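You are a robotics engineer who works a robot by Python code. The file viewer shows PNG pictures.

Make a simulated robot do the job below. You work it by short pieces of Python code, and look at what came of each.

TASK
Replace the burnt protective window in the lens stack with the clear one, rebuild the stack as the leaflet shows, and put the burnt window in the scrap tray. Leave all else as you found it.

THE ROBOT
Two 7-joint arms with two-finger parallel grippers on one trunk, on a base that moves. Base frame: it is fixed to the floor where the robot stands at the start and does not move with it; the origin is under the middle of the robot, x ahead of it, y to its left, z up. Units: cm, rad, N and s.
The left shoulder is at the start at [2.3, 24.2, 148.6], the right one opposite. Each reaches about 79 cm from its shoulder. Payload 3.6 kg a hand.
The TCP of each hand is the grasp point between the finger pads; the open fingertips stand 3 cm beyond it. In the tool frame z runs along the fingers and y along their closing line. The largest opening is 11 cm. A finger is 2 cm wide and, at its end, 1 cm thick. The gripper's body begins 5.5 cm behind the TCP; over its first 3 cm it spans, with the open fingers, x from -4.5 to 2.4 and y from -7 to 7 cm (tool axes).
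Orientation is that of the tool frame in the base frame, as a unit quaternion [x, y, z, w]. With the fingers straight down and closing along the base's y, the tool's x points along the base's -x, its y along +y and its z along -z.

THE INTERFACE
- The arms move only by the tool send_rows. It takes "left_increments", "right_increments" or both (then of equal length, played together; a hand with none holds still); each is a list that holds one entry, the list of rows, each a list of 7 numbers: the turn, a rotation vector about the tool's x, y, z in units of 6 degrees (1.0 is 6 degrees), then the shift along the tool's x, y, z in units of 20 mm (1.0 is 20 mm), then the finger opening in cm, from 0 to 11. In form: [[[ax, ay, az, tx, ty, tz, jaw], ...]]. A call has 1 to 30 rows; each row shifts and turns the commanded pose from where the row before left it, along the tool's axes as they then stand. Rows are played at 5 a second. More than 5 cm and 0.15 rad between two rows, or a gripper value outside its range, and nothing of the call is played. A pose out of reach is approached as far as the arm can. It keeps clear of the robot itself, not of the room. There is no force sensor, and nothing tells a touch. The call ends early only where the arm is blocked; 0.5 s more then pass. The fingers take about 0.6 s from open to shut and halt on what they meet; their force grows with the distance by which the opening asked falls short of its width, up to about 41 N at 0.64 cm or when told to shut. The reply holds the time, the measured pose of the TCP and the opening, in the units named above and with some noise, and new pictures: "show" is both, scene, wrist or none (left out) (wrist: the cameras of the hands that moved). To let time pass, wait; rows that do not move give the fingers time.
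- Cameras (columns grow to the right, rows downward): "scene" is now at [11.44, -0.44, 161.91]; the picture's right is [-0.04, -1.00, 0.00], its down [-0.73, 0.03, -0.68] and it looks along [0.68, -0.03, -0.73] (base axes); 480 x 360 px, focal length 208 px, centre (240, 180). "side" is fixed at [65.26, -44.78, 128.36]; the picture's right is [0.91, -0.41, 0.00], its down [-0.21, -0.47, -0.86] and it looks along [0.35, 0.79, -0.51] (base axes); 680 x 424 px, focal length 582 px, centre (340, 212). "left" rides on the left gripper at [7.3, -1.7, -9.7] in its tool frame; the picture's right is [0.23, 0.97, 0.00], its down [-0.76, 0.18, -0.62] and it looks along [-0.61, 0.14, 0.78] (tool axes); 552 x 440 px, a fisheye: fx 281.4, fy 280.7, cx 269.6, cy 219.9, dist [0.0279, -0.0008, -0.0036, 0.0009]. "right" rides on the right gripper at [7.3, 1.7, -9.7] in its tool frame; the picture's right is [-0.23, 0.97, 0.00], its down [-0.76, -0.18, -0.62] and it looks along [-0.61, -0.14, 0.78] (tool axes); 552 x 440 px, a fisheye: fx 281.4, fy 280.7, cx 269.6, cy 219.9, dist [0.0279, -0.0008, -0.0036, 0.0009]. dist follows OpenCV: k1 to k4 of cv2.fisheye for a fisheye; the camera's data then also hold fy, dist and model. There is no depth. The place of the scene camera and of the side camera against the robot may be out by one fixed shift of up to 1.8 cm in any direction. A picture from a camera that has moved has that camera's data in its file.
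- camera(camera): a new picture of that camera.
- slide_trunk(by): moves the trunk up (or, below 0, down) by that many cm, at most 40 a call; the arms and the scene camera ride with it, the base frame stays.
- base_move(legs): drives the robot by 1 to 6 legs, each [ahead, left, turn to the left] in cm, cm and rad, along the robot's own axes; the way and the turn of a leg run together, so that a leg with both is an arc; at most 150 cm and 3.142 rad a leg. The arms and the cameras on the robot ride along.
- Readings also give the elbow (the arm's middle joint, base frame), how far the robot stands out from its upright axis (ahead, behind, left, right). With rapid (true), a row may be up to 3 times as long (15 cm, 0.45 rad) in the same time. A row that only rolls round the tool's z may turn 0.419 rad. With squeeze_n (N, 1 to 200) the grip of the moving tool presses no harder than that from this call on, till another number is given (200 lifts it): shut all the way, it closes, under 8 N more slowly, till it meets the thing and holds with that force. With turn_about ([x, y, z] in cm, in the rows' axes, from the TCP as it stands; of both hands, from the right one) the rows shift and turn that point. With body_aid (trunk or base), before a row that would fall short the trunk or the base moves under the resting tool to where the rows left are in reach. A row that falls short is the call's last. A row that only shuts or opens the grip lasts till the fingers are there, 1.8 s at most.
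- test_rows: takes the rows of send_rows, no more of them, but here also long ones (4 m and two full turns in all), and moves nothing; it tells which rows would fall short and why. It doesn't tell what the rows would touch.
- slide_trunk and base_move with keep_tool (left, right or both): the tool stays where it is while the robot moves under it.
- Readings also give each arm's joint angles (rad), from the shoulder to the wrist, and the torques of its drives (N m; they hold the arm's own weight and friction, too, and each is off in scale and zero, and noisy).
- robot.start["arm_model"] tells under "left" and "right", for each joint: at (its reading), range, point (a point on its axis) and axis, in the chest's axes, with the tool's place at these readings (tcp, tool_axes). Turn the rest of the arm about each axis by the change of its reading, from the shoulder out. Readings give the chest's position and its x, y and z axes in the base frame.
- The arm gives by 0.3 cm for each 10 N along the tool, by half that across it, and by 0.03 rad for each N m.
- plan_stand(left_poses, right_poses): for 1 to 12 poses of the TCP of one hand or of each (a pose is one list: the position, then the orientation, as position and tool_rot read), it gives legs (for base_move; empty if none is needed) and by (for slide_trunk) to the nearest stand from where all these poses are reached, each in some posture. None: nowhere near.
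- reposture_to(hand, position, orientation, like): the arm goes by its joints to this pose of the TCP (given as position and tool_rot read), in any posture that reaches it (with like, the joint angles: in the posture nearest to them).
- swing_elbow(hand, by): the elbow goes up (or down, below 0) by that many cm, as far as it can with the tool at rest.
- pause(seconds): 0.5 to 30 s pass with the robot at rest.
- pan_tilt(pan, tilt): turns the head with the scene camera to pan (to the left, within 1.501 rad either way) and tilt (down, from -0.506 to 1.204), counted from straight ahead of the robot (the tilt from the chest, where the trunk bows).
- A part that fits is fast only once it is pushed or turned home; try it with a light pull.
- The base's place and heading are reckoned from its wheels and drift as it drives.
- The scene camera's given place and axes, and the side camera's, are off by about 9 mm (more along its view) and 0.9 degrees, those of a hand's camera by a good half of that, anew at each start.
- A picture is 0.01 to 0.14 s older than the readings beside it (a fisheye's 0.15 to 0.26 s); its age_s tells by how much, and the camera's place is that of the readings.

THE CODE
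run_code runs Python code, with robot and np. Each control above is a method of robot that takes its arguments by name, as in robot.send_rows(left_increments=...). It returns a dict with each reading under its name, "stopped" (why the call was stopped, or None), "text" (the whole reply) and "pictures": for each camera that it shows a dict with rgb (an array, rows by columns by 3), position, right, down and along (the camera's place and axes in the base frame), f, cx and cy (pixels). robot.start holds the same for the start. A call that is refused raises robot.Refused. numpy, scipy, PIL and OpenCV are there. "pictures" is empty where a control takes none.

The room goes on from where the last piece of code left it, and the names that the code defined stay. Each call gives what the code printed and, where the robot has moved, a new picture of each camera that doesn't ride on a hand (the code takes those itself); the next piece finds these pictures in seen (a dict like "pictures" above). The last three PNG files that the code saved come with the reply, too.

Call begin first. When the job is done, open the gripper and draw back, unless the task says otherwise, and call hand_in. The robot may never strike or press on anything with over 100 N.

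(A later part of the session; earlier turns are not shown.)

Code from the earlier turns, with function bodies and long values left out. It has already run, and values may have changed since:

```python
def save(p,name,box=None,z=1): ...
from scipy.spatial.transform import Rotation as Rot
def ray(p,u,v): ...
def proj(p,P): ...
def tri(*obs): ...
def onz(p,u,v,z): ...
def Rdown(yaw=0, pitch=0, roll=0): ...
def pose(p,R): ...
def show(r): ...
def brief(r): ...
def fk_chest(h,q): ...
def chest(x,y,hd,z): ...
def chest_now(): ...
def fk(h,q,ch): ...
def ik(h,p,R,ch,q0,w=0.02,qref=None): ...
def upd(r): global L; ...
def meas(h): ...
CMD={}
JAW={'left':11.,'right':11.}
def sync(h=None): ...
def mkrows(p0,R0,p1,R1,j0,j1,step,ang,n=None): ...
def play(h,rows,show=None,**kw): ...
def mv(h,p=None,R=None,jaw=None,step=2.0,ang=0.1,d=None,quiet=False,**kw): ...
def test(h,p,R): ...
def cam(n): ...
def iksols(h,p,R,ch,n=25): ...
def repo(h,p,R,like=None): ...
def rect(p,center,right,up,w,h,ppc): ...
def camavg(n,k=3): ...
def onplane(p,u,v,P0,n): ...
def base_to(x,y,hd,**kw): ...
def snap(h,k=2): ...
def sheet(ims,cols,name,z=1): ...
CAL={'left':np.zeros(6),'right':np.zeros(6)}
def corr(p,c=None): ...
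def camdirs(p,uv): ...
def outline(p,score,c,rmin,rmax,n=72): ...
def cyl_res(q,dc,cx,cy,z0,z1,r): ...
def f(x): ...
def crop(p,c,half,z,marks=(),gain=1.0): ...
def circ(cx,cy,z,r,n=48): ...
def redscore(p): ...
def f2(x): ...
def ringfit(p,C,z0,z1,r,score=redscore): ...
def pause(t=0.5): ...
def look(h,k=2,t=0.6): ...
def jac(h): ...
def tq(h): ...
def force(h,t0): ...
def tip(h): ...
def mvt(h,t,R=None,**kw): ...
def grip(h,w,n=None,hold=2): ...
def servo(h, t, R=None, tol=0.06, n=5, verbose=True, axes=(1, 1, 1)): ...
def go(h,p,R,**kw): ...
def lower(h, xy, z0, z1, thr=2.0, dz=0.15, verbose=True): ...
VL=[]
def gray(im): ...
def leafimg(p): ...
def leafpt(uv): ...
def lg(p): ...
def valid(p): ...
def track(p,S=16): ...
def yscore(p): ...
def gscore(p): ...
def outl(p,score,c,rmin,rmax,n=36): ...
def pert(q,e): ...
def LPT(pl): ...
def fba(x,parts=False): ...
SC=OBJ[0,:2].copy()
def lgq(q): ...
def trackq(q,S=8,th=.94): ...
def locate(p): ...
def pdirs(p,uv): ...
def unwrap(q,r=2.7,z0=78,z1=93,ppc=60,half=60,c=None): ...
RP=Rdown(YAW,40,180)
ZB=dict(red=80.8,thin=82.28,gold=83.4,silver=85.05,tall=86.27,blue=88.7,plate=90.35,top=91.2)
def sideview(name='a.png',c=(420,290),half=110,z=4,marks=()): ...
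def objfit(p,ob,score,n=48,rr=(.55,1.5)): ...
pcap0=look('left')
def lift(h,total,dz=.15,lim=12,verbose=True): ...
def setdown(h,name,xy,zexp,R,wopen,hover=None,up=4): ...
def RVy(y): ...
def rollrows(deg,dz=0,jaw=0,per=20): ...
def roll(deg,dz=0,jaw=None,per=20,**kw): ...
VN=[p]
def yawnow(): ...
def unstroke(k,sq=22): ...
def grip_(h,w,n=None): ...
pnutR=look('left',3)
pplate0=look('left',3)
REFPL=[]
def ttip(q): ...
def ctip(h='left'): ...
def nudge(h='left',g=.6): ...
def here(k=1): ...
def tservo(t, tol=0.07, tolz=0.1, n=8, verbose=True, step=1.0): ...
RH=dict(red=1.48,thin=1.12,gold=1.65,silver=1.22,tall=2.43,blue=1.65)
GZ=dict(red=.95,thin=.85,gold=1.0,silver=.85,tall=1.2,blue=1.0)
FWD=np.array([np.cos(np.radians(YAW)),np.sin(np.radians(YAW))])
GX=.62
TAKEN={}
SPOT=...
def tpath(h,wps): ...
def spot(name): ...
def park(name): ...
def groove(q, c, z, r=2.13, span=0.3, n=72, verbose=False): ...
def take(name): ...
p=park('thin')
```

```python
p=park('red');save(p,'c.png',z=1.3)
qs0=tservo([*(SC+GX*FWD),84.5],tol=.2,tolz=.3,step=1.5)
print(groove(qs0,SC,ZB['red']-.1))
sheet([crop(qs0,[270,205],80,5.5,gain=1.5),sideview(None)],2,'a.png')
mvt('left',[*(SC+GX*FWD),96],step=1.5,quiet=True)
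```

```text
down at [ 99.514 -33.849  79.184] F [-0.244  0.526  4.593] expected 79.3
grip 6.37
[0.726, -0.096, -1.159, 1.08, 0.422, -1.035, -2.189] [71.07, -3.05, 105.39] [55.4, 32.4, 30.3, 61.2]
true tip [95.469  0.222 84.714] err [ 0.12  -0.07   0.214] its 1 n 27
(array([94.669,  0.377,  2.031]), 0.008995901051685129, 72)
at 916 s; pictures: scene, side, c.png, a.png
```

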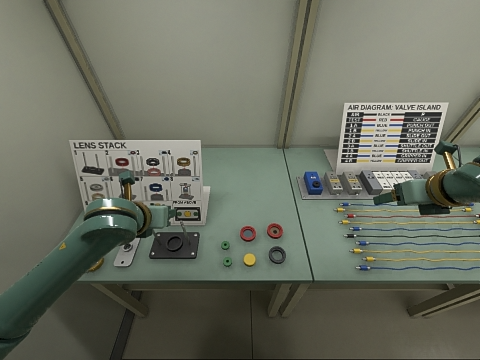

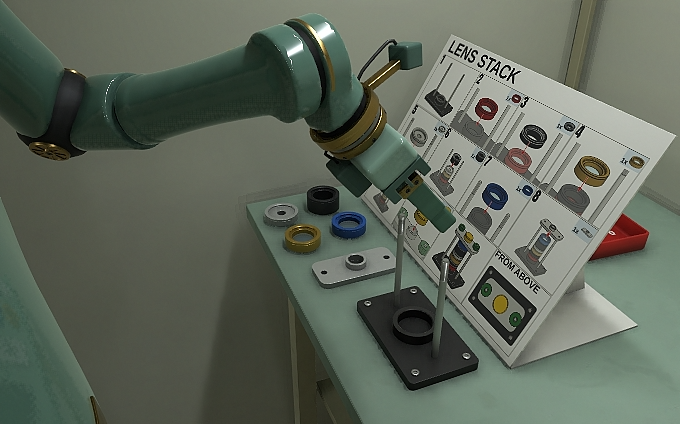

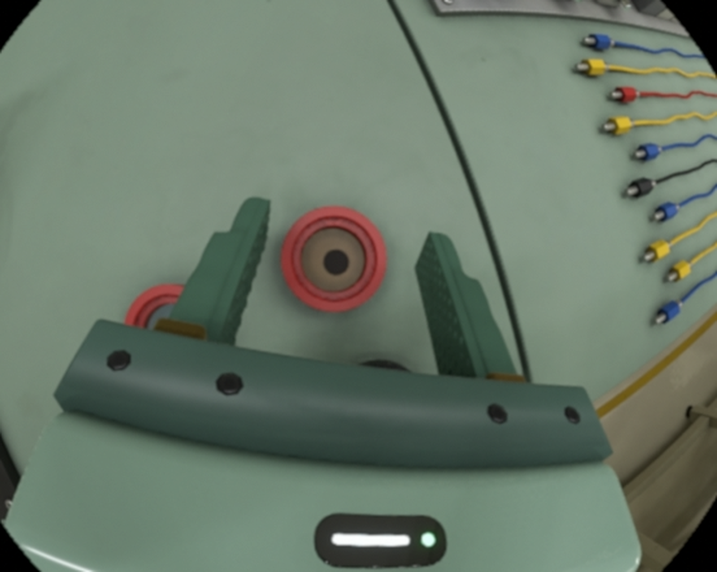

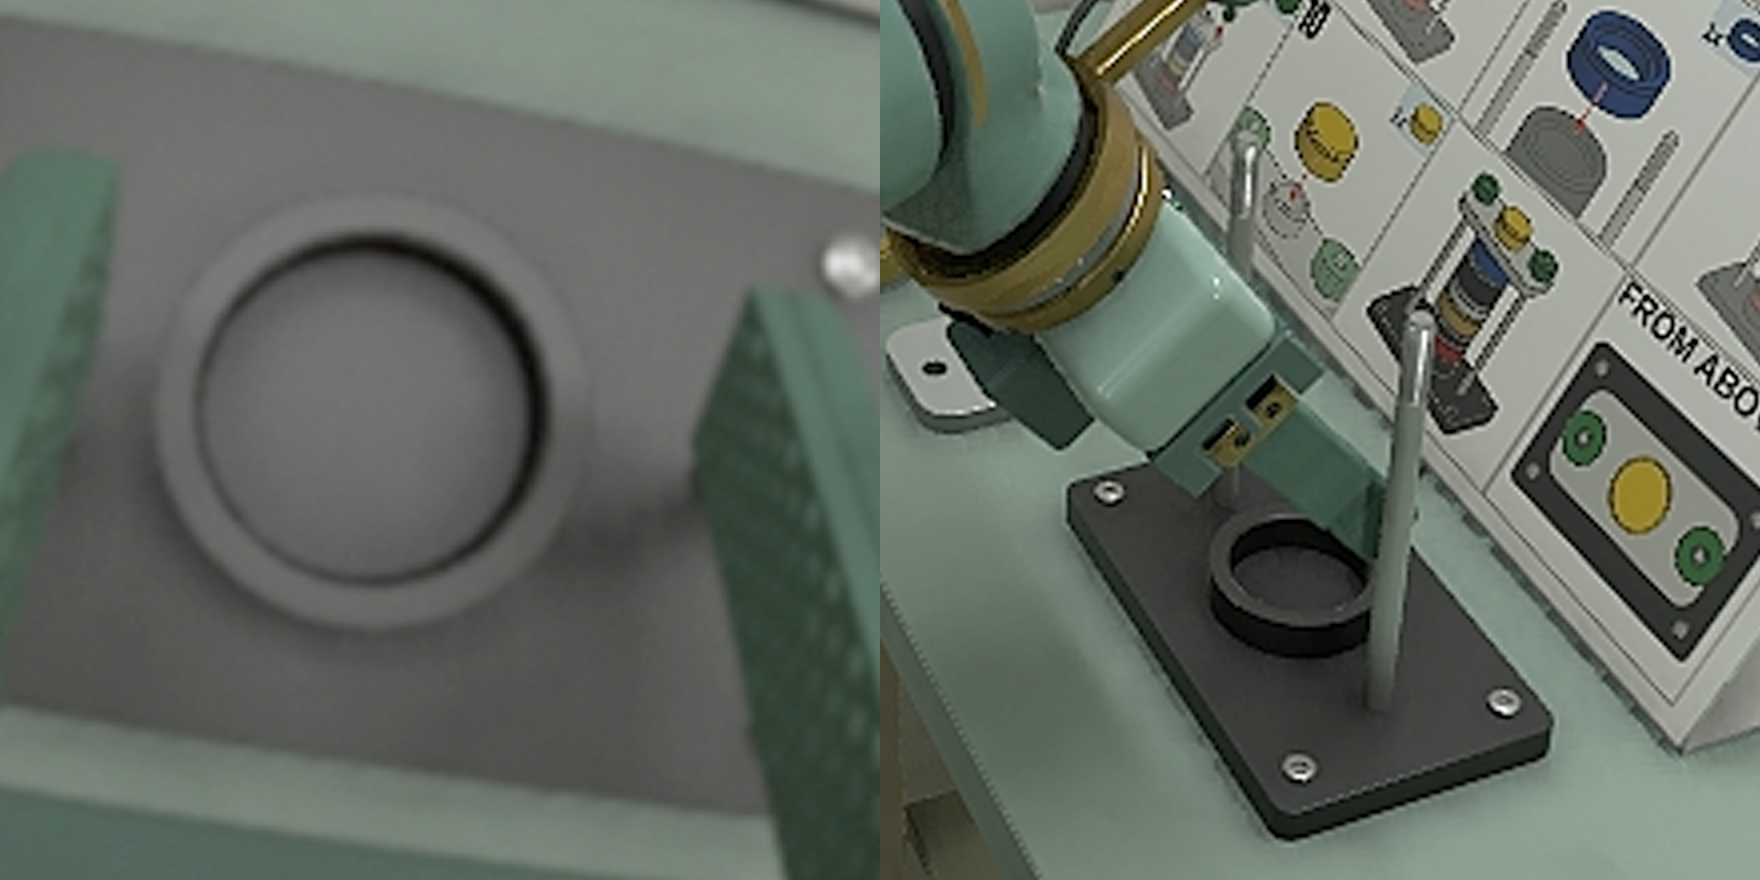

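```python
RH['new']=RH['red'];GZ['new']=1.0;ZB['new']=ZB['red']
GR={k:groove(TAKEN[k]['q0'],SC,ZB[k]+RH[k]-.1)[0][2] for k in TAKEN};GR['new']=GR['red'];print(GR)
def pick(name):
    xy,R=spot(name);c=np.array(SPOT[name][0],float);zt=78.3+RH[name]-.1;zg=78.33+GZ[name]
    yw=np.radians(SPOT[name][1]);fw=np.array([np.cos(yw),np.sin(yw)])
    mvt('left',[*ctip()[:2],96],step=1.5,quiet=True)
    t=tpath('left',[([*xy,96],R),([*xy,zg],R)])
    if not t.startswith('every'):raise Exception(t)
    mvt('left',[*xy,96],R,step=2.5,jaw=6.4,quiet=True);mvt('left',[*xy,zt+2.2],step=2.5,quiet=True);pause();nudge(g=.8)
    for i in range(3):
        q=corr(look('left'));g=groove(q,c,zt,span=.45);c=g[0][:2];print('ring',g,'tip',tip('left'))
        if g[1]>.02:raise Exception('bad fit')
        e=c+GX*fw-tip('left')[:2]
        if np.abs(e).max()<.2:break
        mv('left',d=[*e,0],quiet=True)
    mv('left',d=[*(e*.6),zg+.3-tip('left')[2]],step=.8,quiet=True);pause();mv('left',d=[0,0,-.3],quiet=True)
    for i in range(8):
        q=corr(look('left'));g=groove(q,c,zt);c=g[0][:2];e=np.r_[c+GX*fw,zg]-tip('left')
        if np.abs(e[:2]).max()<.13 and abs(e[2])<.1:break
        mv('left',d=e*.5,quiet=True)
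    print('err',-e,'r',g[0][2],i)
    grip('left',0,15);mv('left',d=[0,0,1.0],step=.5,quiet=True);mvt('left',[*ctip()[:2],96],step=2,quiet=True)
    mvt('left',[*(SC+GX*FWD),96],RP,step=2.5,quiet=True);pause();nudge(g=.8)
    return inhand(name)
def inhand(name,q=None):
    q=corr(look('left',3)) if q is None else q
    t=q['tp']+3*q['tR'][:,2];z=t[2]-GZ[name]+RH[name]-.1;c=t[:2]-GX*FWD
    for i in range(3):
        g=groove(q,c,z);c=g[0][:2];z=q['position'][2]-(q['position'][2]-z)*GR[name]/g[0][2]
    g=groove(q,c,z);B=np.array([*g[0][:2],z+.1-RH[name]]);off=q['tR'].T@(B-q['tp'])
    print('in hand: bottom - tip',B-t,'fit',g[1:],'w',q['w']);return off,q
off,q=pick('new');save(q,'a.png',z=1.5)
```

```text
{'blue': np.float64(2.0820378900767627), 'tall': np.float64(2.099514309585239), 'silver': np.float64(2.075372401168782), 'gold': np.float64(2.089894941462918), 'thin': np.float64(2.0994591634492163), 'red': np.float64(2.08499636422168), 'new': np.float64(2.08499636422168)}
ring (array([ 98.132, -24.025,   2.089]), 0.005481766180798653, 72) tip [ 98.704 -24.032  81.715]
ring (array([ 97.991, -23.975,   2.087]), 0.004893960348765214, 72) tip [ 98.644 -24.432  81.685]
err [-0.098  0.112  0.055] r 2.068514268699431 0
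grip 5.34
in hand: bottom - tip [-0.641  0.269 -1.107] fit (0.00484409775778416, 72) w 5.34
at 935 s; pictures: scene, side, a.png
```

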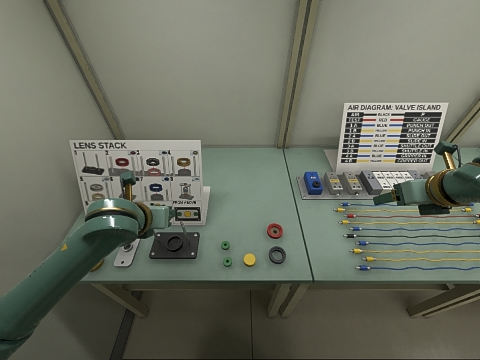

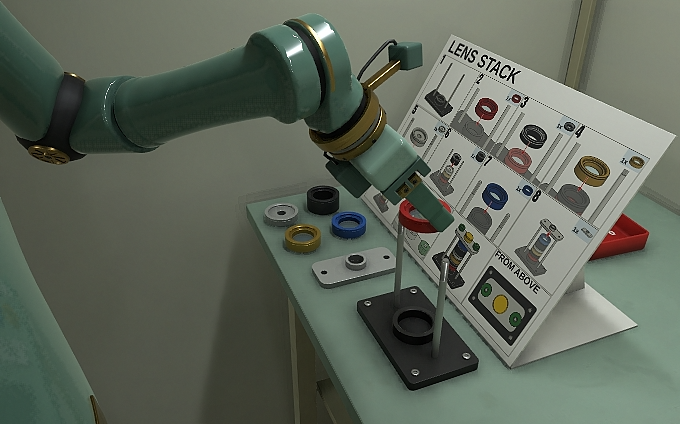

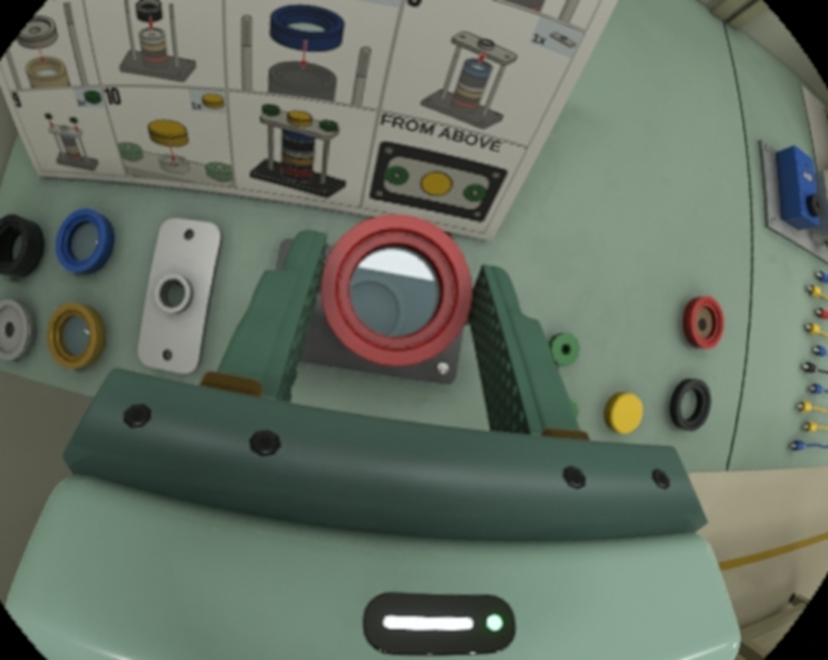

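```python
def overlay(q,name,off=None):
    w=q['w']/2;T=np.array([[x,y,z] for x in(1.1,-1.1) for y in(w,-w) for z in np.arange(3,-3,-.5)])@q['tR'].T+q['tp']
    mk=[(proj(q,T),(255,255,0))]
    if off is not None:
        B=q['tp']+q['tR']@off;mk+=[(proj(q,circ(B[0],B[1],B[2]+RH[name],2.7)),(0,255,255)),(proj(q,circ(B[0],B[1],B[2],2.7)),(255,0,255))]
    return crop(q,[270,205],80,6,mk,gain=1.4)
o2,_=inhand('red',TAKEN['red']['q1']);o3,_=inhand('blue',TAKEN['blue']['q1']);o4,_=inhand('silver',TAKEN['silver']['q1'])
sheet([overlay(q,'new',off),overlay(TAKEN['red']['q1'],'red',o2)],2,'a.png')
print(Rot.from_matrix(q['tR']@RP.T).as_rotvec()*57.3,q['tR'].T@(q['nomP']-q['tp']),TAKEN['red']['q1']['tR'].T@(TAKEN['red']['q1']['position']-TAKEN['red']['q1']['tp']),q['tR'].T@(q['position']-q['tp']))
```

```text
in hand: bottom - tip [-0.673 -0.014 -0.966] fit (0.004833558988675213, 72) w 5.37
in hand: bottom - tip [-0.649  0.028 -0.906] fit (0.004944618271717882, 72) w 5.38
in hand: bottom - tip [-0.659  0.054 -0.949] fit (0.004671835663259127, 72) w 5.36
[ 0.157 -0.027 -0.097] [ 7.292 -1.932 -9.801] [ 7.498 -1.556 -9.636] [ 7.493 -1.867 -9.737]
at 935 s; pictures: a.png
```

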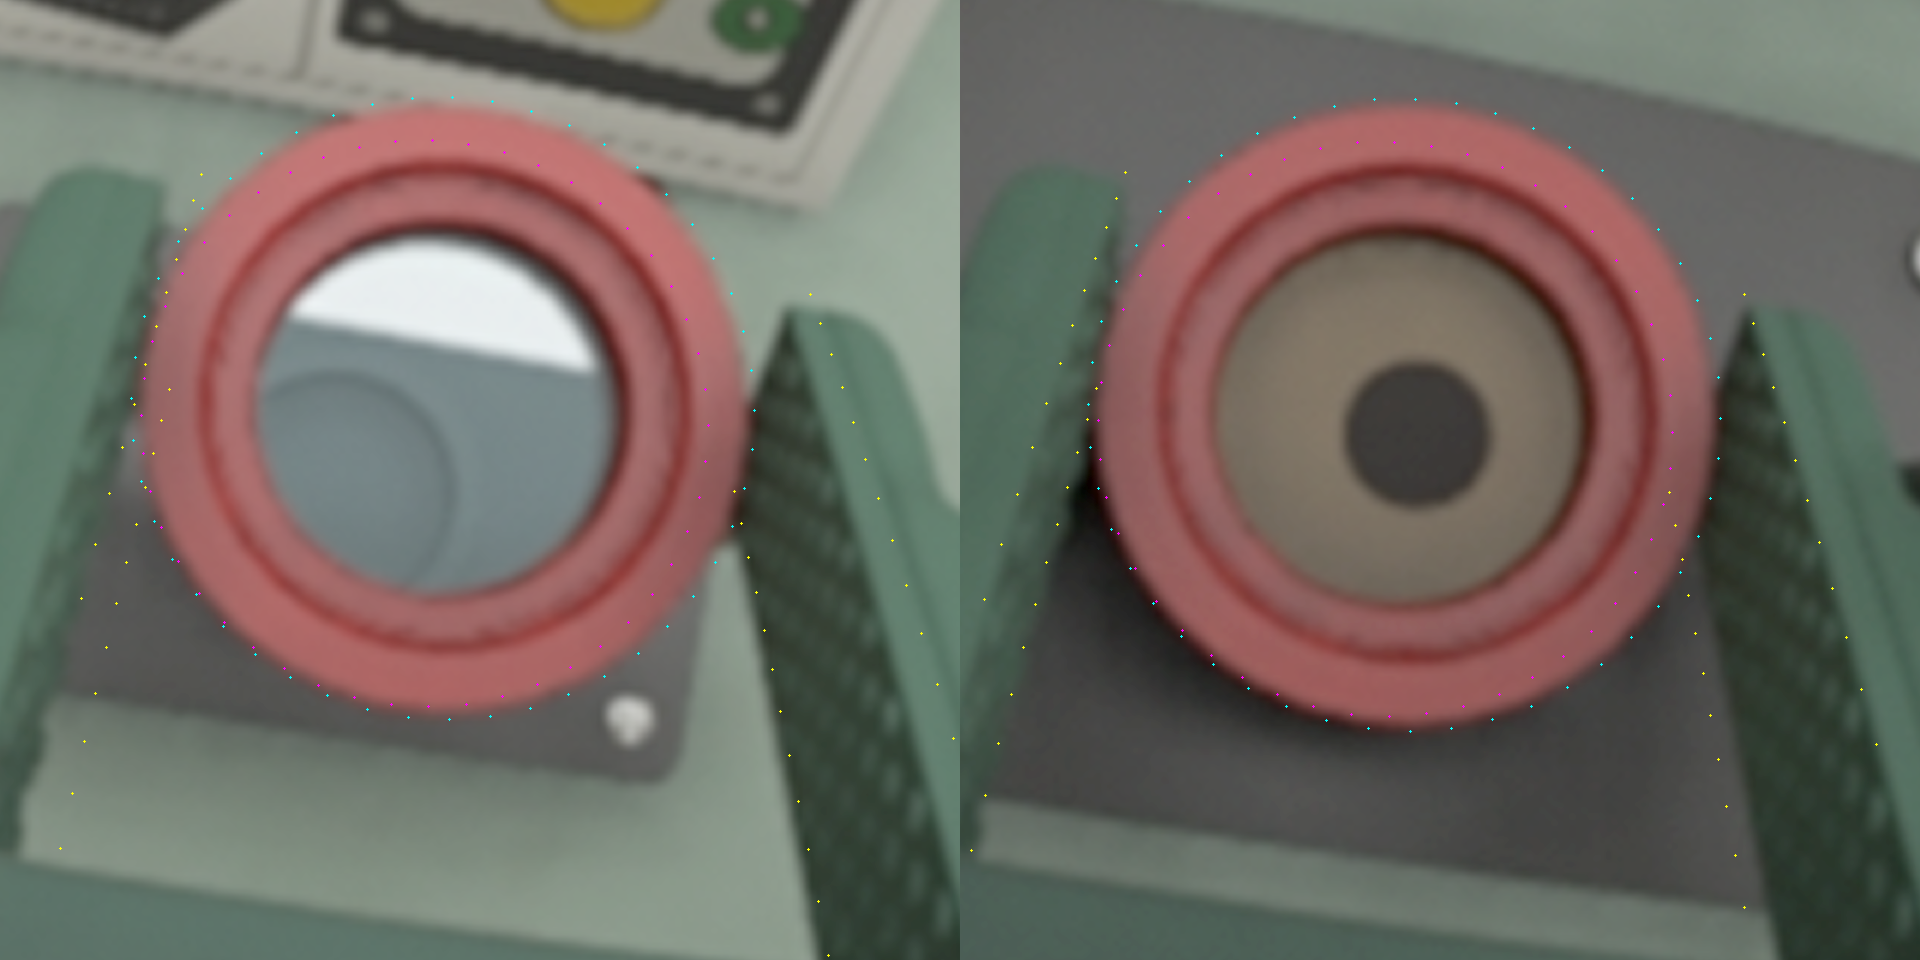

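```python
allp=VL+VN+REFPL+[pcap0,pplate0,pnutR]
offs=np.array([p['tR'].T@(p['nomP']-p['tp']) for p in allp]);print(offs.mean(0),offs.std(0))
rr=Rot.from_matrix([p['tR'].T@p['nomR'] for p in allp]);print(np.degrees((rr*rr.mean().inv()).as_rotvec().std(0)))
EXT_P=offs.mean(0);EXT_R=rr.mean().as_matrix()
CP=EXT_P+EXT_R@CAL['left'][:3];CR=EXT_R@Rot.from_rotvec(CAL['left'][3:]).as_matrix()
def fixtool(q):
    Rc=np.stack([q['right'],q['down'],q['along']],1);q['tR']=Rc@CR.T;q['tp']=q['position']-q['tR']@CP;return q
_locate=locate
def locate(p): return fixtool(_locate(p))
def camq(p): return fixtool(corr(p))
for k in TAKEN: o_,_=inhand(k,fixtool(dict(TAKEN[k]['q1'])))
off,q=inhand('new',camq(look('left',3)))
for d in [[0,0,-.5],[0,0,-.15],[0,0,-.15],[0,0,-.15],[.05,0,0],[.05,0,0],[.1,0,0],[0,.05,0],[0,.1,0],[-.2,0,0],[0,-.15,0],[0,0,.2],[0,0,-.2]]:
    mv('left',d=d,quiet=True);q=here();print(d,'true-cmd',ttip(q)-ctip(),'read-true',tip('left')-ttip(q),q['e'][:3])
```

```text
[ 7.306 -1.7   -9.724] [0.081 0.099 0.068]
[0.087 0.084 0.078]
in hand: bottom - tip [-0.685  0.061 -0.946] fit (0.004929429155658083, 72) w 5.38
in hand: bottom - tip [-0.656  0.048 -1.193] fit (0.004233955008333012, 72) w 5.39
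in hand: bottom - tip [-0.732  0.065 -0.819] fit (0.004799083894911238, 72) w 5.36
in hand: bottom - tip [-0.568  0.056 -1.072] fit (0.0049078389820269575, 72) w 5.36
in hand: bottom - tip [-0.786  0.052 -0.917] fit (0.004847054268267259, 72) w 5.36
in hand: bottom - tip [-0.703  0.061 -0.947] fit (0.004906089744914466, 72) w 5.37
in hand: bottom - tip [-0.622  0.061 -1.171] fit (0.004968945414071113, 72) w 5.34
[0, 0, -0.5] true-cmd [-0.048  0.099  0.06 ] read-true [-0.074  0.076 -0.106] [-0.089 -0.075  0.051]
[0, 0, -0.15] true-cmd [-0.029  0.166 -0.028] read-true [ 0.098 -0.09  -0.009] [-0.039  0.024  0.006]
[0, 0, -0.15] true-cmd [-0.096  0.157 -0.04 ] read-true [-0.026 -0.042 -0.197] [-0.06  -0.073  0.131]
[0, 0, -0.15] true-cmd [-0.108  0.157 -0.043] read-true [ 0.027 -0.151 -0.124] [0.177 0.025 0.04 ]
[0.05, 0, 0] true-cmd [-0.117  0.148 -0.1  ] read-true [-0.065 -0.012 -0.017] [0.177 0.025 0.033]
[0.05, 0, 0] true-cmd [-0.115  0.035 -0.054] read-true [ 0.133  0.11  -0.122] [0.011 0.058 0.051]
[0.1, 0, 0] true-cmd [-0.099  0.043 -0.051] read-true [0.028 0.002 0.014] [ 0.03  -0.031 -0.057]
[0, 0.05, 0] true-cmd [-0.116  0.081 -0.068] read-true [ 0.135 -0.026 -0.119] [-0.035  0.086  0.056]
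[0, 0.1, 0] true-cmd [-0.182  0.074 -0.026] read-true [ 0.021 -0.059  0.009] [-0.108  0.045 -0.002]
[-0.2, 0, 0] true-cmd [-0.142  0.072 -0.076] read-true [ 0.068 -0.014 -0.082] [-0.073 -0.117  0.076]
[0, -0.15, 0] true-cmd [-0.157  0.108  0.001] read-true [-0.057 -0.08   0.021] [-0.029 -0.09   0.014]
[0, 0, 0.2] true-cmd [-0.123  0.1   -0.064] read-true [ 0.01  -0.072 -0.074] [0.026 0.061 0.067]
[0, 0, -0.2] true-cmd [-0.078  0.09  -0.011] read-true [ 0.105 -0.052 -0.007] [-0.039  0.002  0.136]
at 951 s; pictures: scene, side
```

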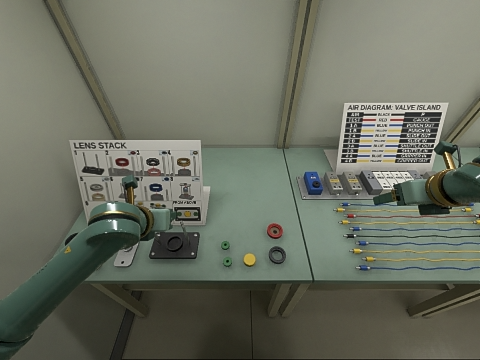

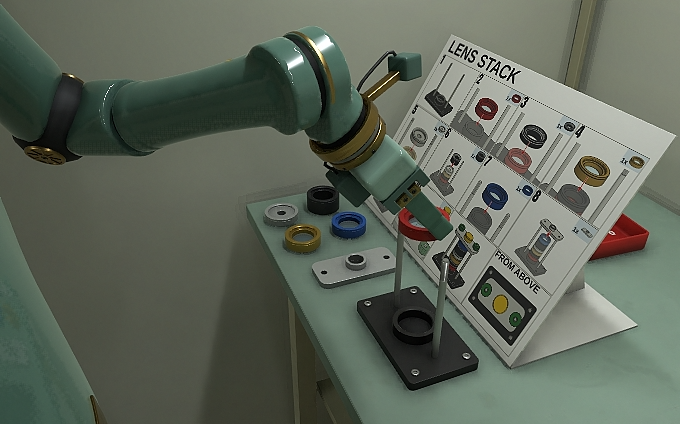

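```python
def pservo(off,t,tol=.05,tolz=.1,n=8,step=1.0,q=None):
    # bring the point off (tool frame) to t, in the leaflet's frame
    t=np.array(t,float);q=here() if q is None else q
    for i in range(n):
        e=t-(q['tp']+q['tR']@off)
        if np.abs(e[:2]).max()<tol and abs(e[2])<tolz:break
        mv('left',d=e*(1 if np.abs(e).max()>.2 else .8),quiet=True,step=step);q=here()
    e=(q['tp']+q['tR']@off)-t;print('at',q['tp']+q['tR']@off,'err',e,'its',i,'n',q['n'],'tilt',np.degrees(Rot.from_matrix(q['tR']@CMD['left'][1].T).as_rotvec()));return q
def settle(off,c,zseat,q,dz=.14,thr=3.0,nmax=14,zlim=.12):
    mv('left',d=[0,0,-dz],quiet=True);q=here();t0=tq('left');Ts=[t0]
    for i in range(nmax):
        B=q['tp']+q['tR']@off;e=np.array(c)-B[:2]
        d=np.r_[e*.6*(np.abs(e).max()>.04),-dz]
        mv('left',d=d,quiet=True);q=here();B=q['tp']+q['tR']@off;F=force('left',t0)
        print('  above seat %.2f'%(B[2]-zseat),'xy',B[:2]-c,'F',F)
        if F[2]>thr or np.linalg.norm(F)>9:break
    return q,B[2]-zseat,F
PLACED={}
def place(name,off,c):
    z=ZB[name]
    q=pservo(off,[*c,94.2],tol=.1,tolz=.3)
    if z<88:q=pservo(off,[*c,z+2.5],tol=.1,tolz=.3,q=q,step=1.2)
    off,_=inhand(name,q)
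    q=pservo(off,[*c,z+.75],tol=.04,tolz=.1,q=q,step=.6)
    q,h,F=settle(off,c,z,q);a=sideview(None)
    sheet([crop(q,[270,205],80,5.5,gain=1.3),a],2,'a.png');return h,F
h,F=place('new',off,SC)
```

```text
at [94.741  0.336 94.151] err [ 0.01   0.026 -0.049] its 1 n 83 tilt [ 0.166 -0.148 -0.167]
at [94.785  0.323 83.404] err [0.054 0.013 0.104] its 1 n 28 tilt [ 0.211 -0.169 -0.154]
in hand: bottom - tip [-0.621  0.06  -1.173] fit (0.005017977805786833, 72) w 5.34
at [94.732  0.295 81.514] err [ 0.002 -0.015 -0.036] its 7 n 20 tilt [ 0.229 -0.116 -0.122]
  above seat 0.45 xy [ 0.001 -0.006] F [-1.403  0.8    1.081]
  above seat 0.37 xy [ 0.054 -0.025] F [ 0.164  0.024 -0.082]
  above seat 0.21 xy [-0.016 -0.035] F [-0.576  0.353  0.186]
  above seat 0.03 xy [-0.048  0.058] F [-0.513  0.265  0.234]
  above seat 0.02 xy [-0.01  -0.042] F [0.792 0.424 1.843]
  above seat 0.00 xy [-0.002 -0.044] F [-0.095 -1.228  6.282]
at 972 s; pictures: scene, side, a.png
```

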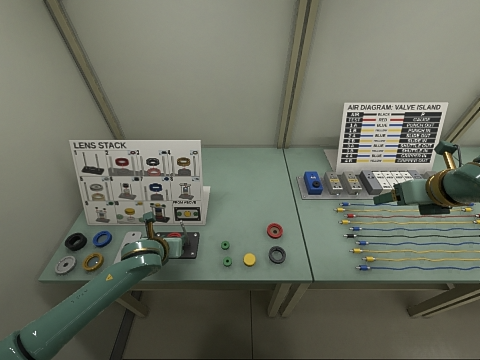

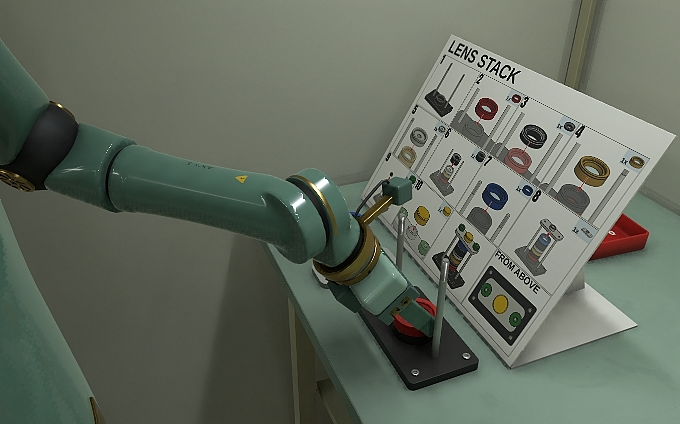

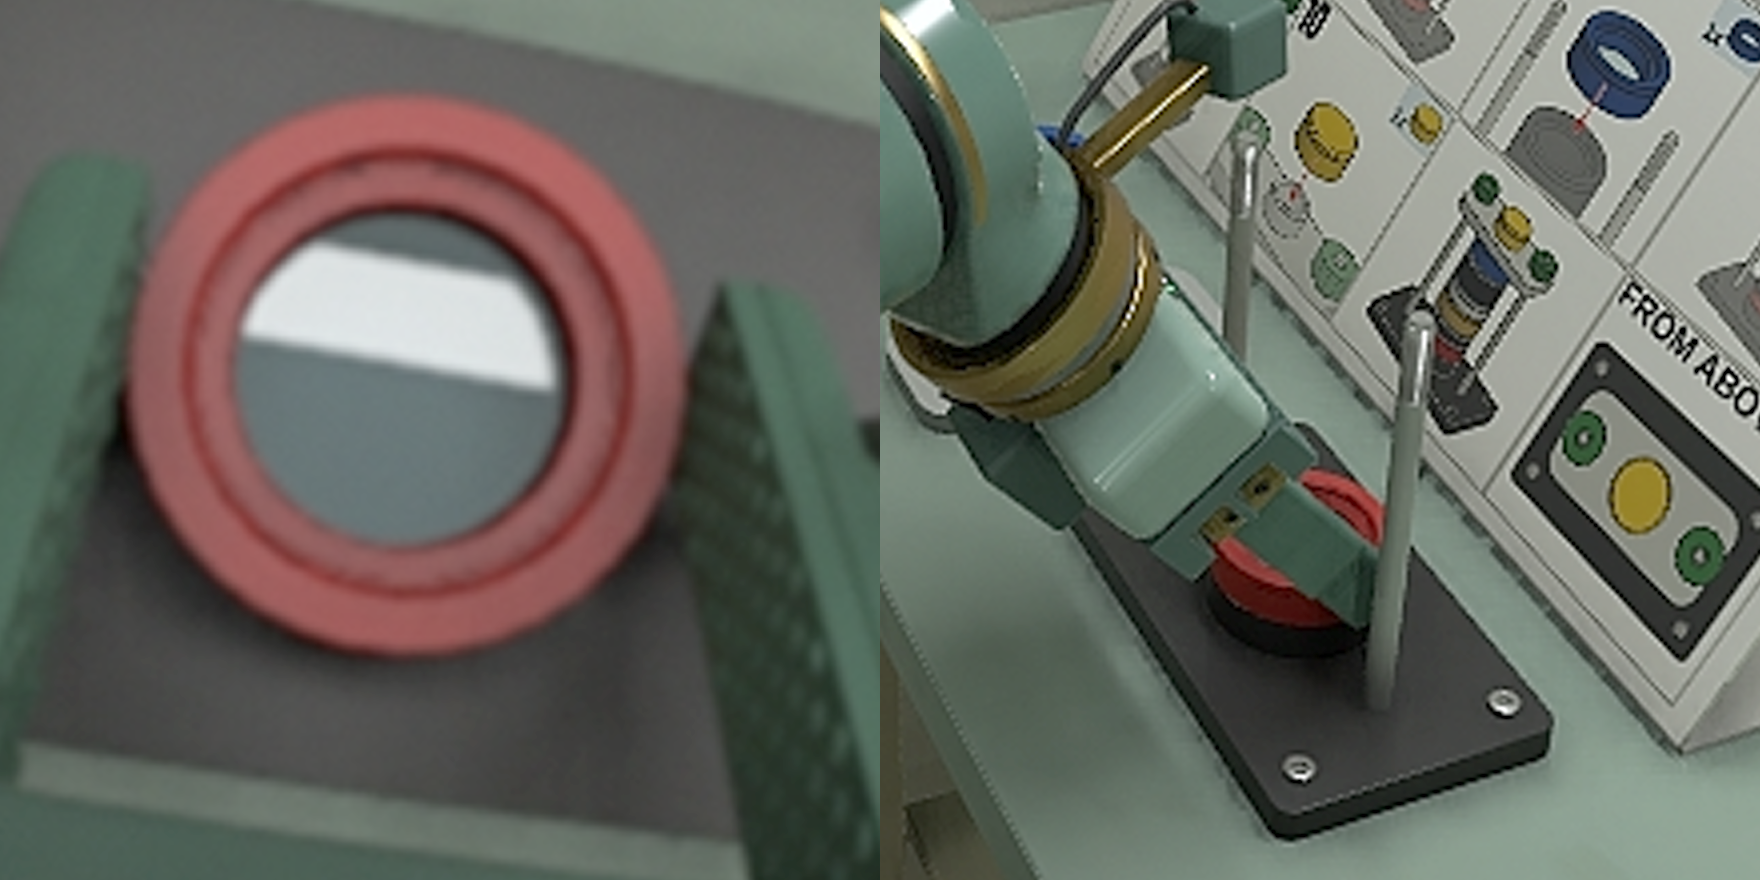

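```python
def release(name):
    mv('left',d=[0,0,.12],quiet=True);grip('left',6.0);mv('left',d=[0,0,1.2],step=.6,quiet=True);q=here(2)
    g=groove(q,SC,ZB[name]+RH[name]-.1);dzz=(q['position'][2]-ZB[name]-RH[name])*(1-GR[name]/g[0][2])
    print(name,'centre off axis',g[0][:2]-SC,'height err %.2f'%dzz,g[1:]);PLACED[name]=g[0][:2]
    t=ttip(q);mv('left',d=[0,0,96-t[2]],step=1.5,quiet=True);pause();nudge(g=.6)
    return sideview(None,(415,305),60,6)
def pick(name):
    xy,R=spot(name);c=np.array(SPOT[name][0],float);zt=78.3+RH[name]-.1;zg=78.3+GZ[name]
    yw=np.radians(SPOT[name][1]);fw=np.array([np.cos(yw),np.sin(yw)])
    mvt('left',[*ctip()[:2],96],step=1.5,quiet=True)
    t=tpath('left',[([*xy,96],R),([*xy,zg],R)])
    if not t.startswith('every'):raise Exception(t)
    mvt('left',[*xy,96],R,step=2.5,jaw=6.4,quiet=True);mvt('left',[*xy,zt+2.2],step=2.5,quiet=True);pause();nudge(g=.8)
    def rel():
        # ring's top centre as seen, its height from the groove's size
        nonlocal c
        q=camq(look('left'));g=groove(q,c,zt,span=.45)
        if g[1]>.02 or abs(g[0][2]-GR[name])>.12:raise Exception('bad fit %s'%(g,))
        c=g[0][:2];k=GR[name]/g[0][2];P=q['position']+(np.r_[c,zt]-q['position'])*k
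        return P+np.r_[GX*fw,zg-zt]-ttip(q)
    for i in range(3):
        e=rel()
        if np.abs(e[:2]).max()<.2:break
        mv('left',d=[*e[:2],0],quiet=True)
    mv('left',d=e+[0,0,.25],step=.8,quiet=True)
    for i in range(6):
        e=rel()
        if np.abs(e[:2]).max()<.1 and abs(e[2])<.08:break
        mv('left',d=e*.8,quiet=True)
    print('pick err',-e,i,tip('left'))
    grip('left',0,15);mv('left',d=[0,0,1.0],step=.5,quiet=True);mvt('left',[*ctip()[:2],96],step=2,quiet=True)
    mvt('left',[*(SC+GX*FWD),96],RP,step=2.5,quiet=True);pause();nudge(g=.8)
    return inhand(name,camq(look('left',3)))
b=release('new');save(b,'b.png')
off,q=pick('thin');h,F=place('thin',off,(PLACED['new']+SC)/2)
```

```text
grip 5.92
new centre off axis [ 0.016 -0.058] height err -0.00 (0.005024279588270675, 72)
pick err [-0.017  0.088  0.033] 2 [ 90.791 -33.202  79.221]
grip 5.33
in hand: bottom - tip [-0.556  0.049 -0.866] fit (0.004904719672939484, 72) w 5.33
at [94.761  0.292 94.222] err [0.022 0.011 0.022] its 1 n 78 tilt [ 0.302  0.327 -0.029]
at [94.772  0.273 84.81 ] err [ 0.034 -0.008  0.03 ] its 2 n 32 tilt [ 0.33   0.327 -0.003]
in hand: bottom - tip [-0.556  0.047 -0.867] fit (0.005013524158498761, 72) w 5.33
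at [94.763  0.278 83.003] err [ 0.025 -0.003 -0.027] its 3 n 23 tilt [0.346 0.243 0.015]
  above seat 0.47 xy [ 0.027 -0.025] F [-0.005 -0.063  0.01 ]
  above seat 0.31 xy [-0.005 -0.03 ] F [-0.322  0.205  0.28 ]
  above seat 0.23 xy [-0.004 -0.045] F [-0.797  0.441  0.779]
  above seat 0.07 xy [-0.032 -0.024] F [-0.559  0.531  0.448]
  above seat 0.00 xy [ 0.006 -0.023] F [0.011 0.122 1.112]
  above seat -0.02 xy [ 0.026 -0.032] F [-0.636  0.612  6.252]
at 1017 s; pictures: scene, side, b.png, a.png
```

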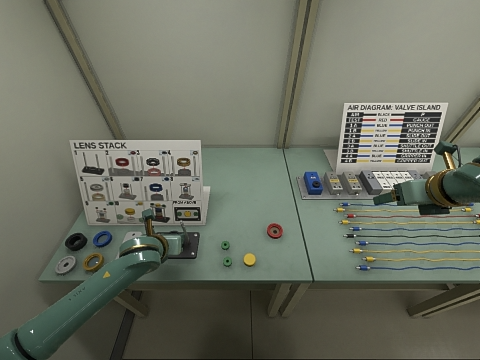

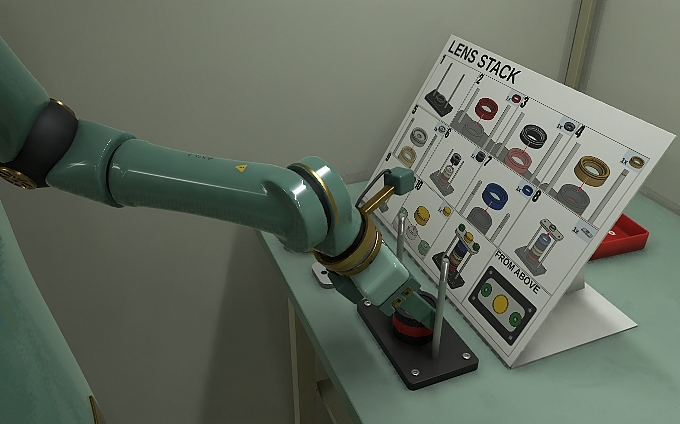

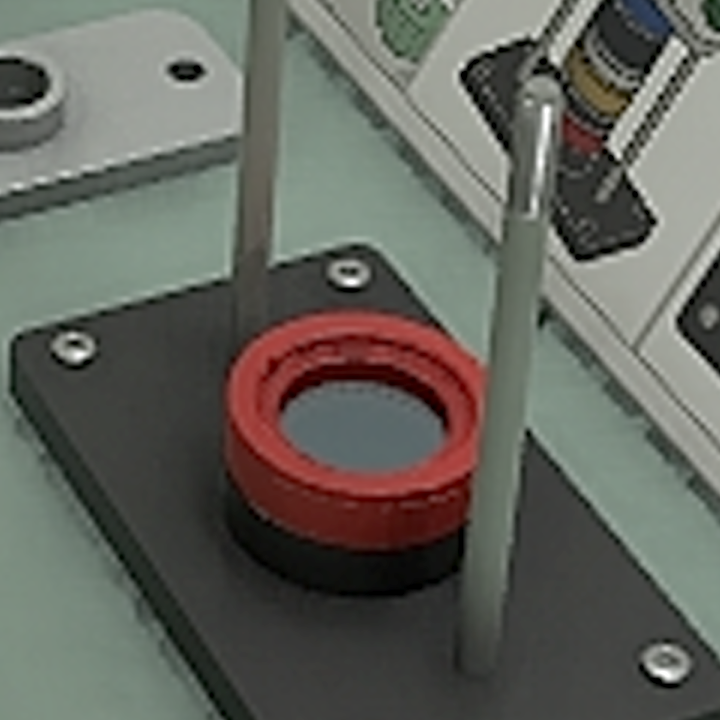

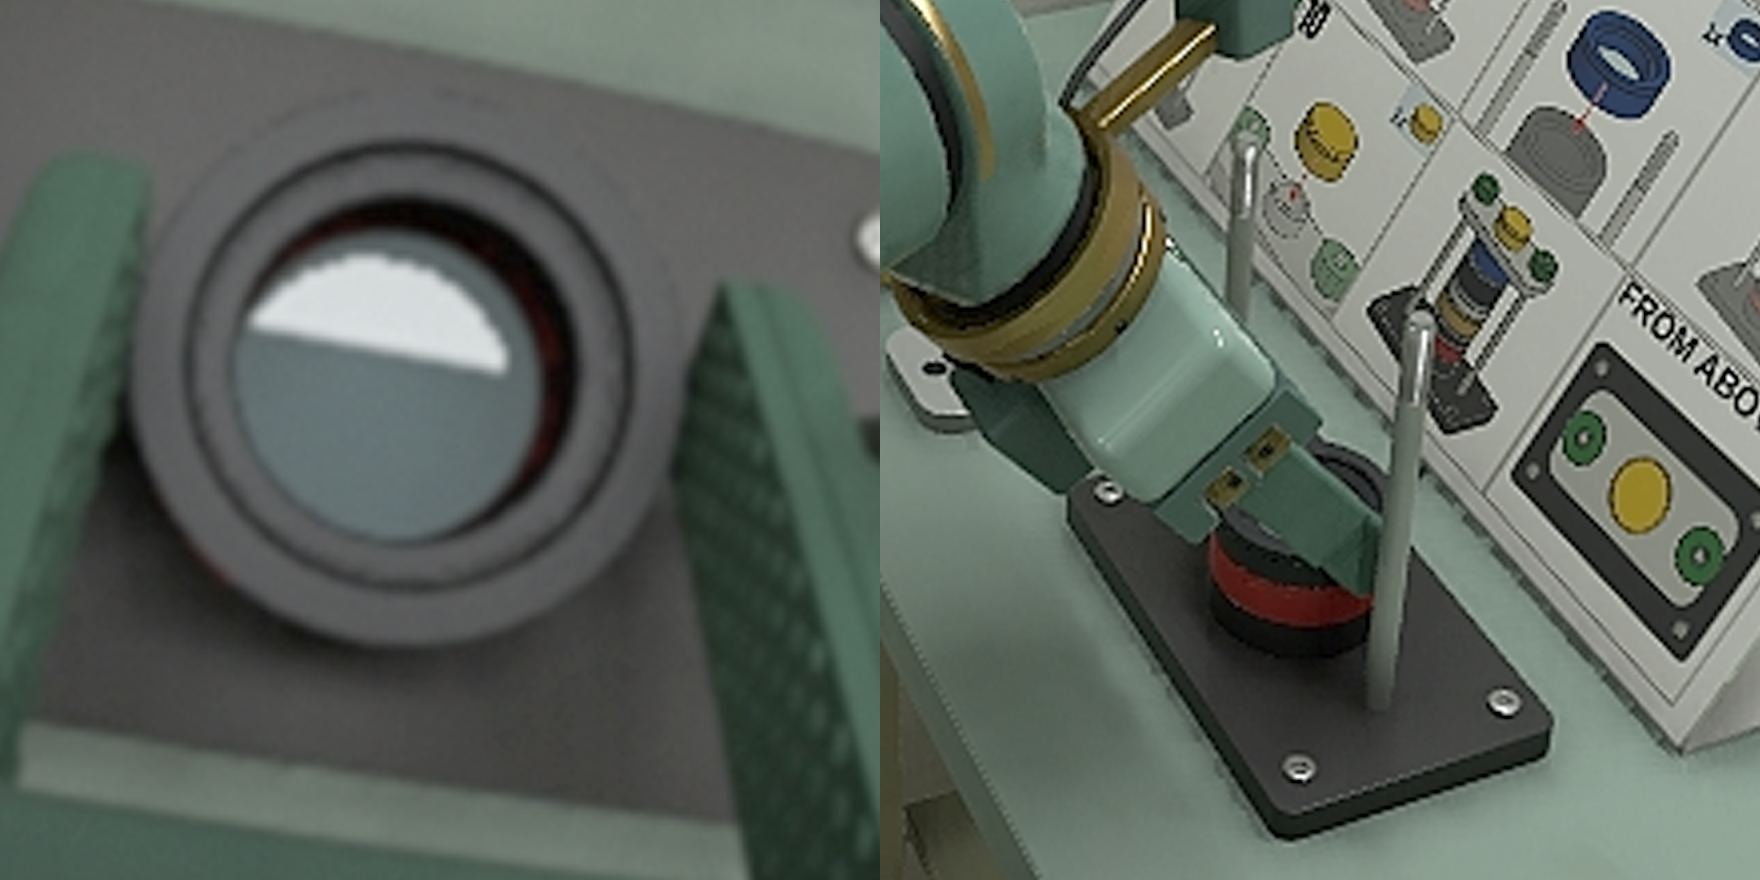

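```python
b=release('thin');save(b,'b.png')
off,q=pick('gold');h,F=place('gold',off,(PLACED['thin']+SC)/2)
```

```text
grip 5.97
thin centre off axis [-0.003 -0.026] height err 0.01 (0.004789425120348412, 72)
pick err [ 0.026 -0.016 -0.009] 2 [90.303 24.591 79.233]
grip 5.36
in hand: bottom - tip [-0.596  0.058 -0.976] fit (0.004944649382118138, 72) w 5.36
at [94.746  0.28  94.137] err [ 0.017 -0.017 -0.063] its 2 n 79 tilt [ 0.069  0.298 -0.11 ]
at [94.691  0.396 85.993] err [-0.038  0.099  0.093] its 1 n 38 tilt [ 0.083  0.216 -0.094]
in hand: bottom - tip [-0.596  0.058 -0.978] fit (0.004856317090730089, 72) w 5.36
at [94.74   0.279 84.177] err [ 0.011 -0.018  0.027] its 2 n 29 tilt [ 0.114  0.204 -0.085]
  above seat 0.50 xy [ 0.022 -0.043] F [-1.641  0.985  1.208]
  above seat 0.44 xy [-0.038  0.048] F [-1.644  0.913  1.274]
  above seat 0.30 xy [-0.005 -0.056] F [ 0.365 -0.319 -0.115]
  above seat 0.12 xy [-0.071  0.041] F [-1.569  1.003  1.28 ]
  above seat -0.03 xy [-0.036  0.02 ] F [ 0.547 -0.263  0.515]
  above seat -0.04 xy [-0.015  0.013] F [-0.912  0.78   4.568]
at 1056 s; pictures: scene, side, b.png, a.png
```

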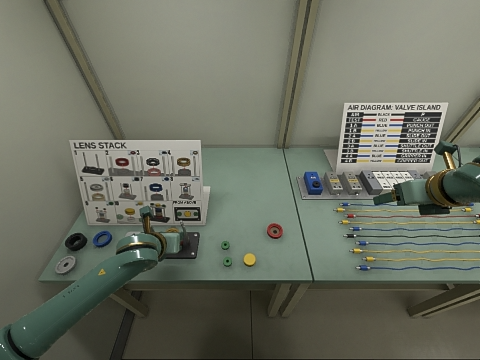

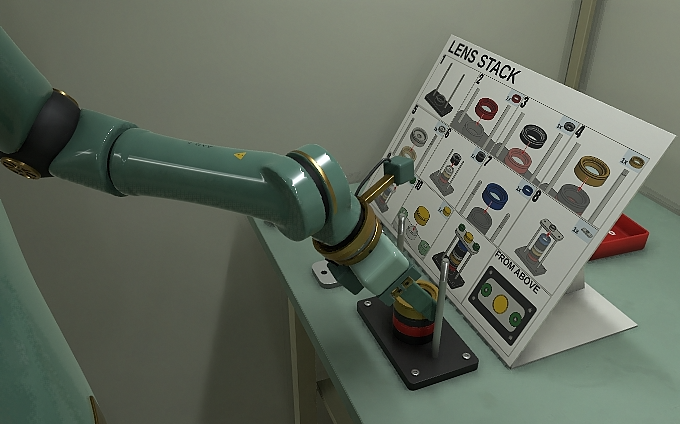

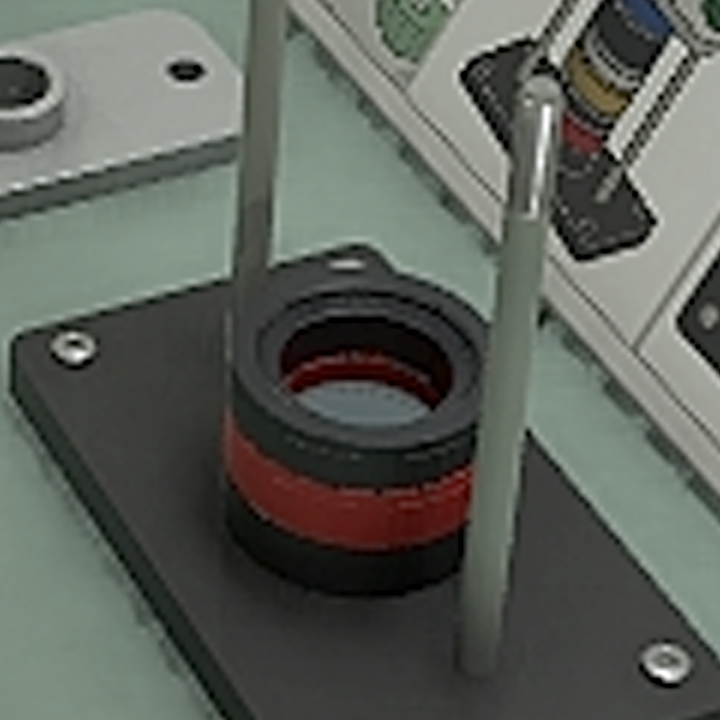

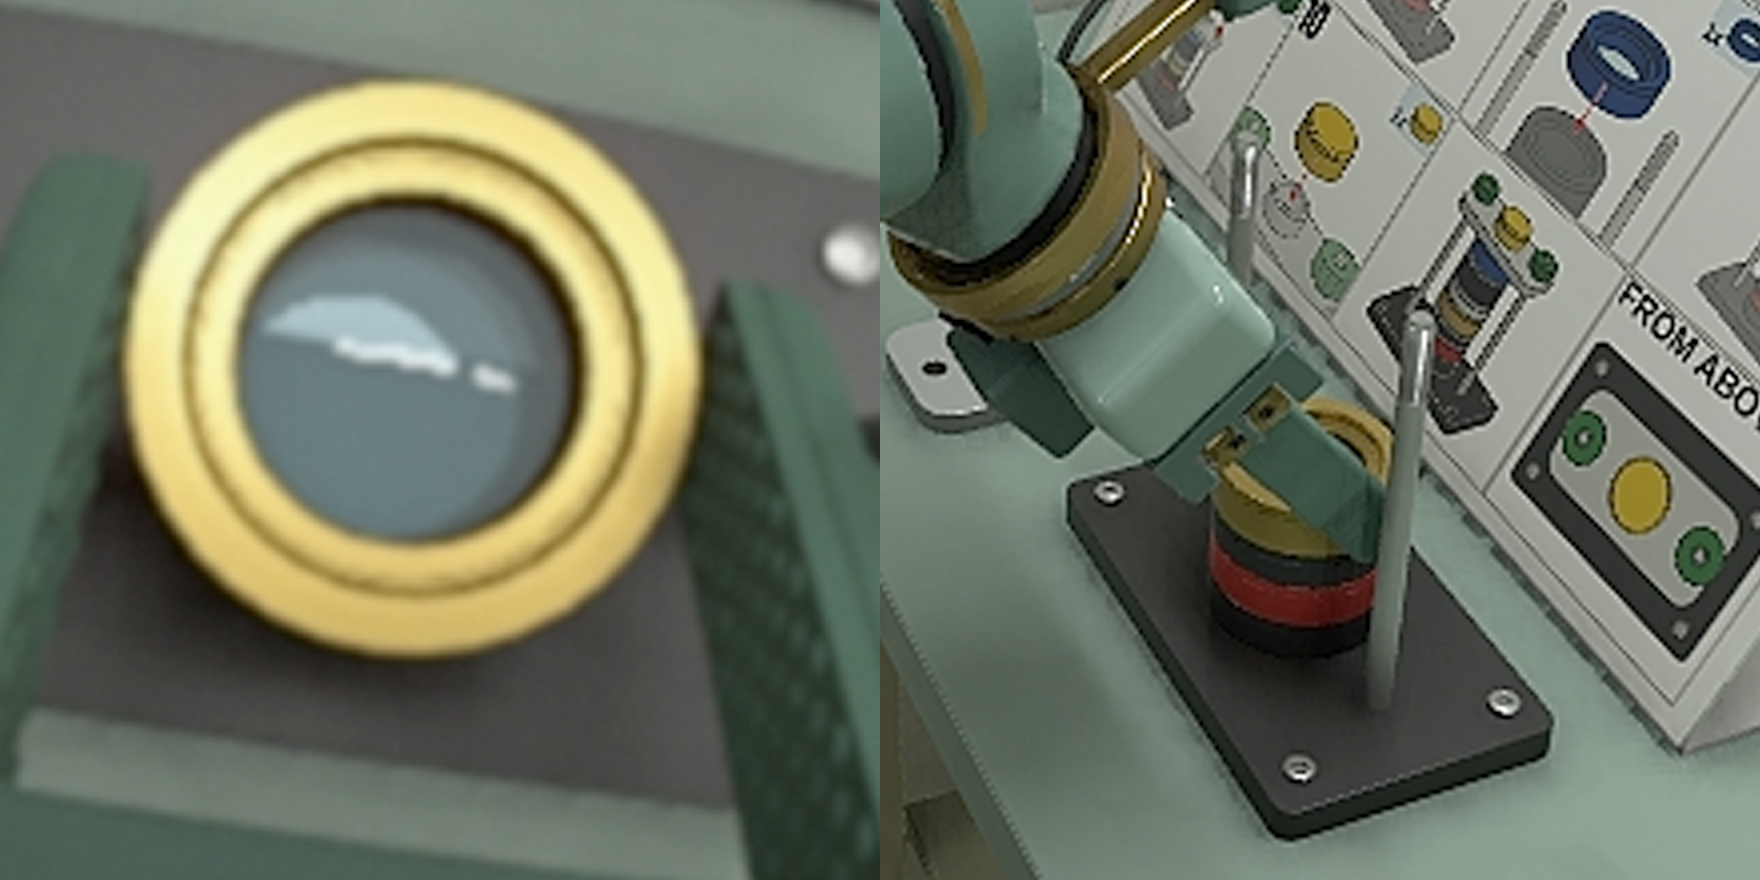

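```python
b=release('gold');save(b,'b.png');GZ['silver']=.9
off,q=pick('silver');h,F=place('silver',off,(PLACED['gold']+SC)/2)
```

```text
grip 5.98
gold centre off axis [0.023 0.001] height err 0.01 (0.004999898615101639, 72)
pick err [-0.03   0.017  0.045] 1 [89.52  32.704 79.425]
grip 5.38
in hand: bottom - tip [-0.567  0.062 -0.913] fit (0.004870360931715556, 72) w 5.38
at [94.591  0.576 94.664] err [-0.15   0.265  0.464] its 7 n 80 tilt [-0.424  0.437 -0.508]
at [94.536  0.977 94.167] err [-0.206  0.667  6.617] its 7 n 77 tilt [-0.913  1.04  -1.004]
in hand: bottom - tip [-0.568  0.07  -0.906] fit (0.005392571979404126, 72) w 5.38
at [94.412  1.237 93.685] err [-0.329  0.926  7.885] its 7 n 72 tilt [-1.403  1.588 -1.005]
  above seat 8.60 xy [-0.326  1.011] F [-0.512  0.718  1.037]
  above seat 8.65 xy [-0.281  0.914] F [ 0.221  0.158 -0.068]
  above seat 8.70 xy [-0.231  0.761] F [0.045 0.19  0.059]
  above seat 8.77 xy [-0.239  0.644] F [-0.341  0.06   0.33 ]
  above seat 8.82 xy [-0.188  0.535] F [-0.421  0.426  0.611]
  above seat 8.85 xy [-0.13   0.515] F [-0.607  1.129  0.928]
  above seat 8.89 xy [-0.193  0.424] F [-0.329  0.824  0.571]
  above seat 8.87 xy [-0.103  0.308] F [-0.499  0.688  0.575]
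  above seat 8.86 xy [-0.103  0.308] F [-0.508  0.93   0.599]
  above seat 8.93 xy [-0.104  0.218] F [-0.346  0.387  0.372]
  above seat 8.93 xy [-0.104  0.22 ] F [-0.697  0.983  0.794]
  above seat 8.93 xy [-0.104  0.217] F [-0.605  0.61   0.888]
  above seat 8.93 xy [-0.105  0.22 ] F [-0.512  0.765  0.664]
  above seat 8.94 xy [-0.01   0.153] F [-0.853  1.776  1.246]
at 1122 s; pictures: scene, side, b.png, a.png
```

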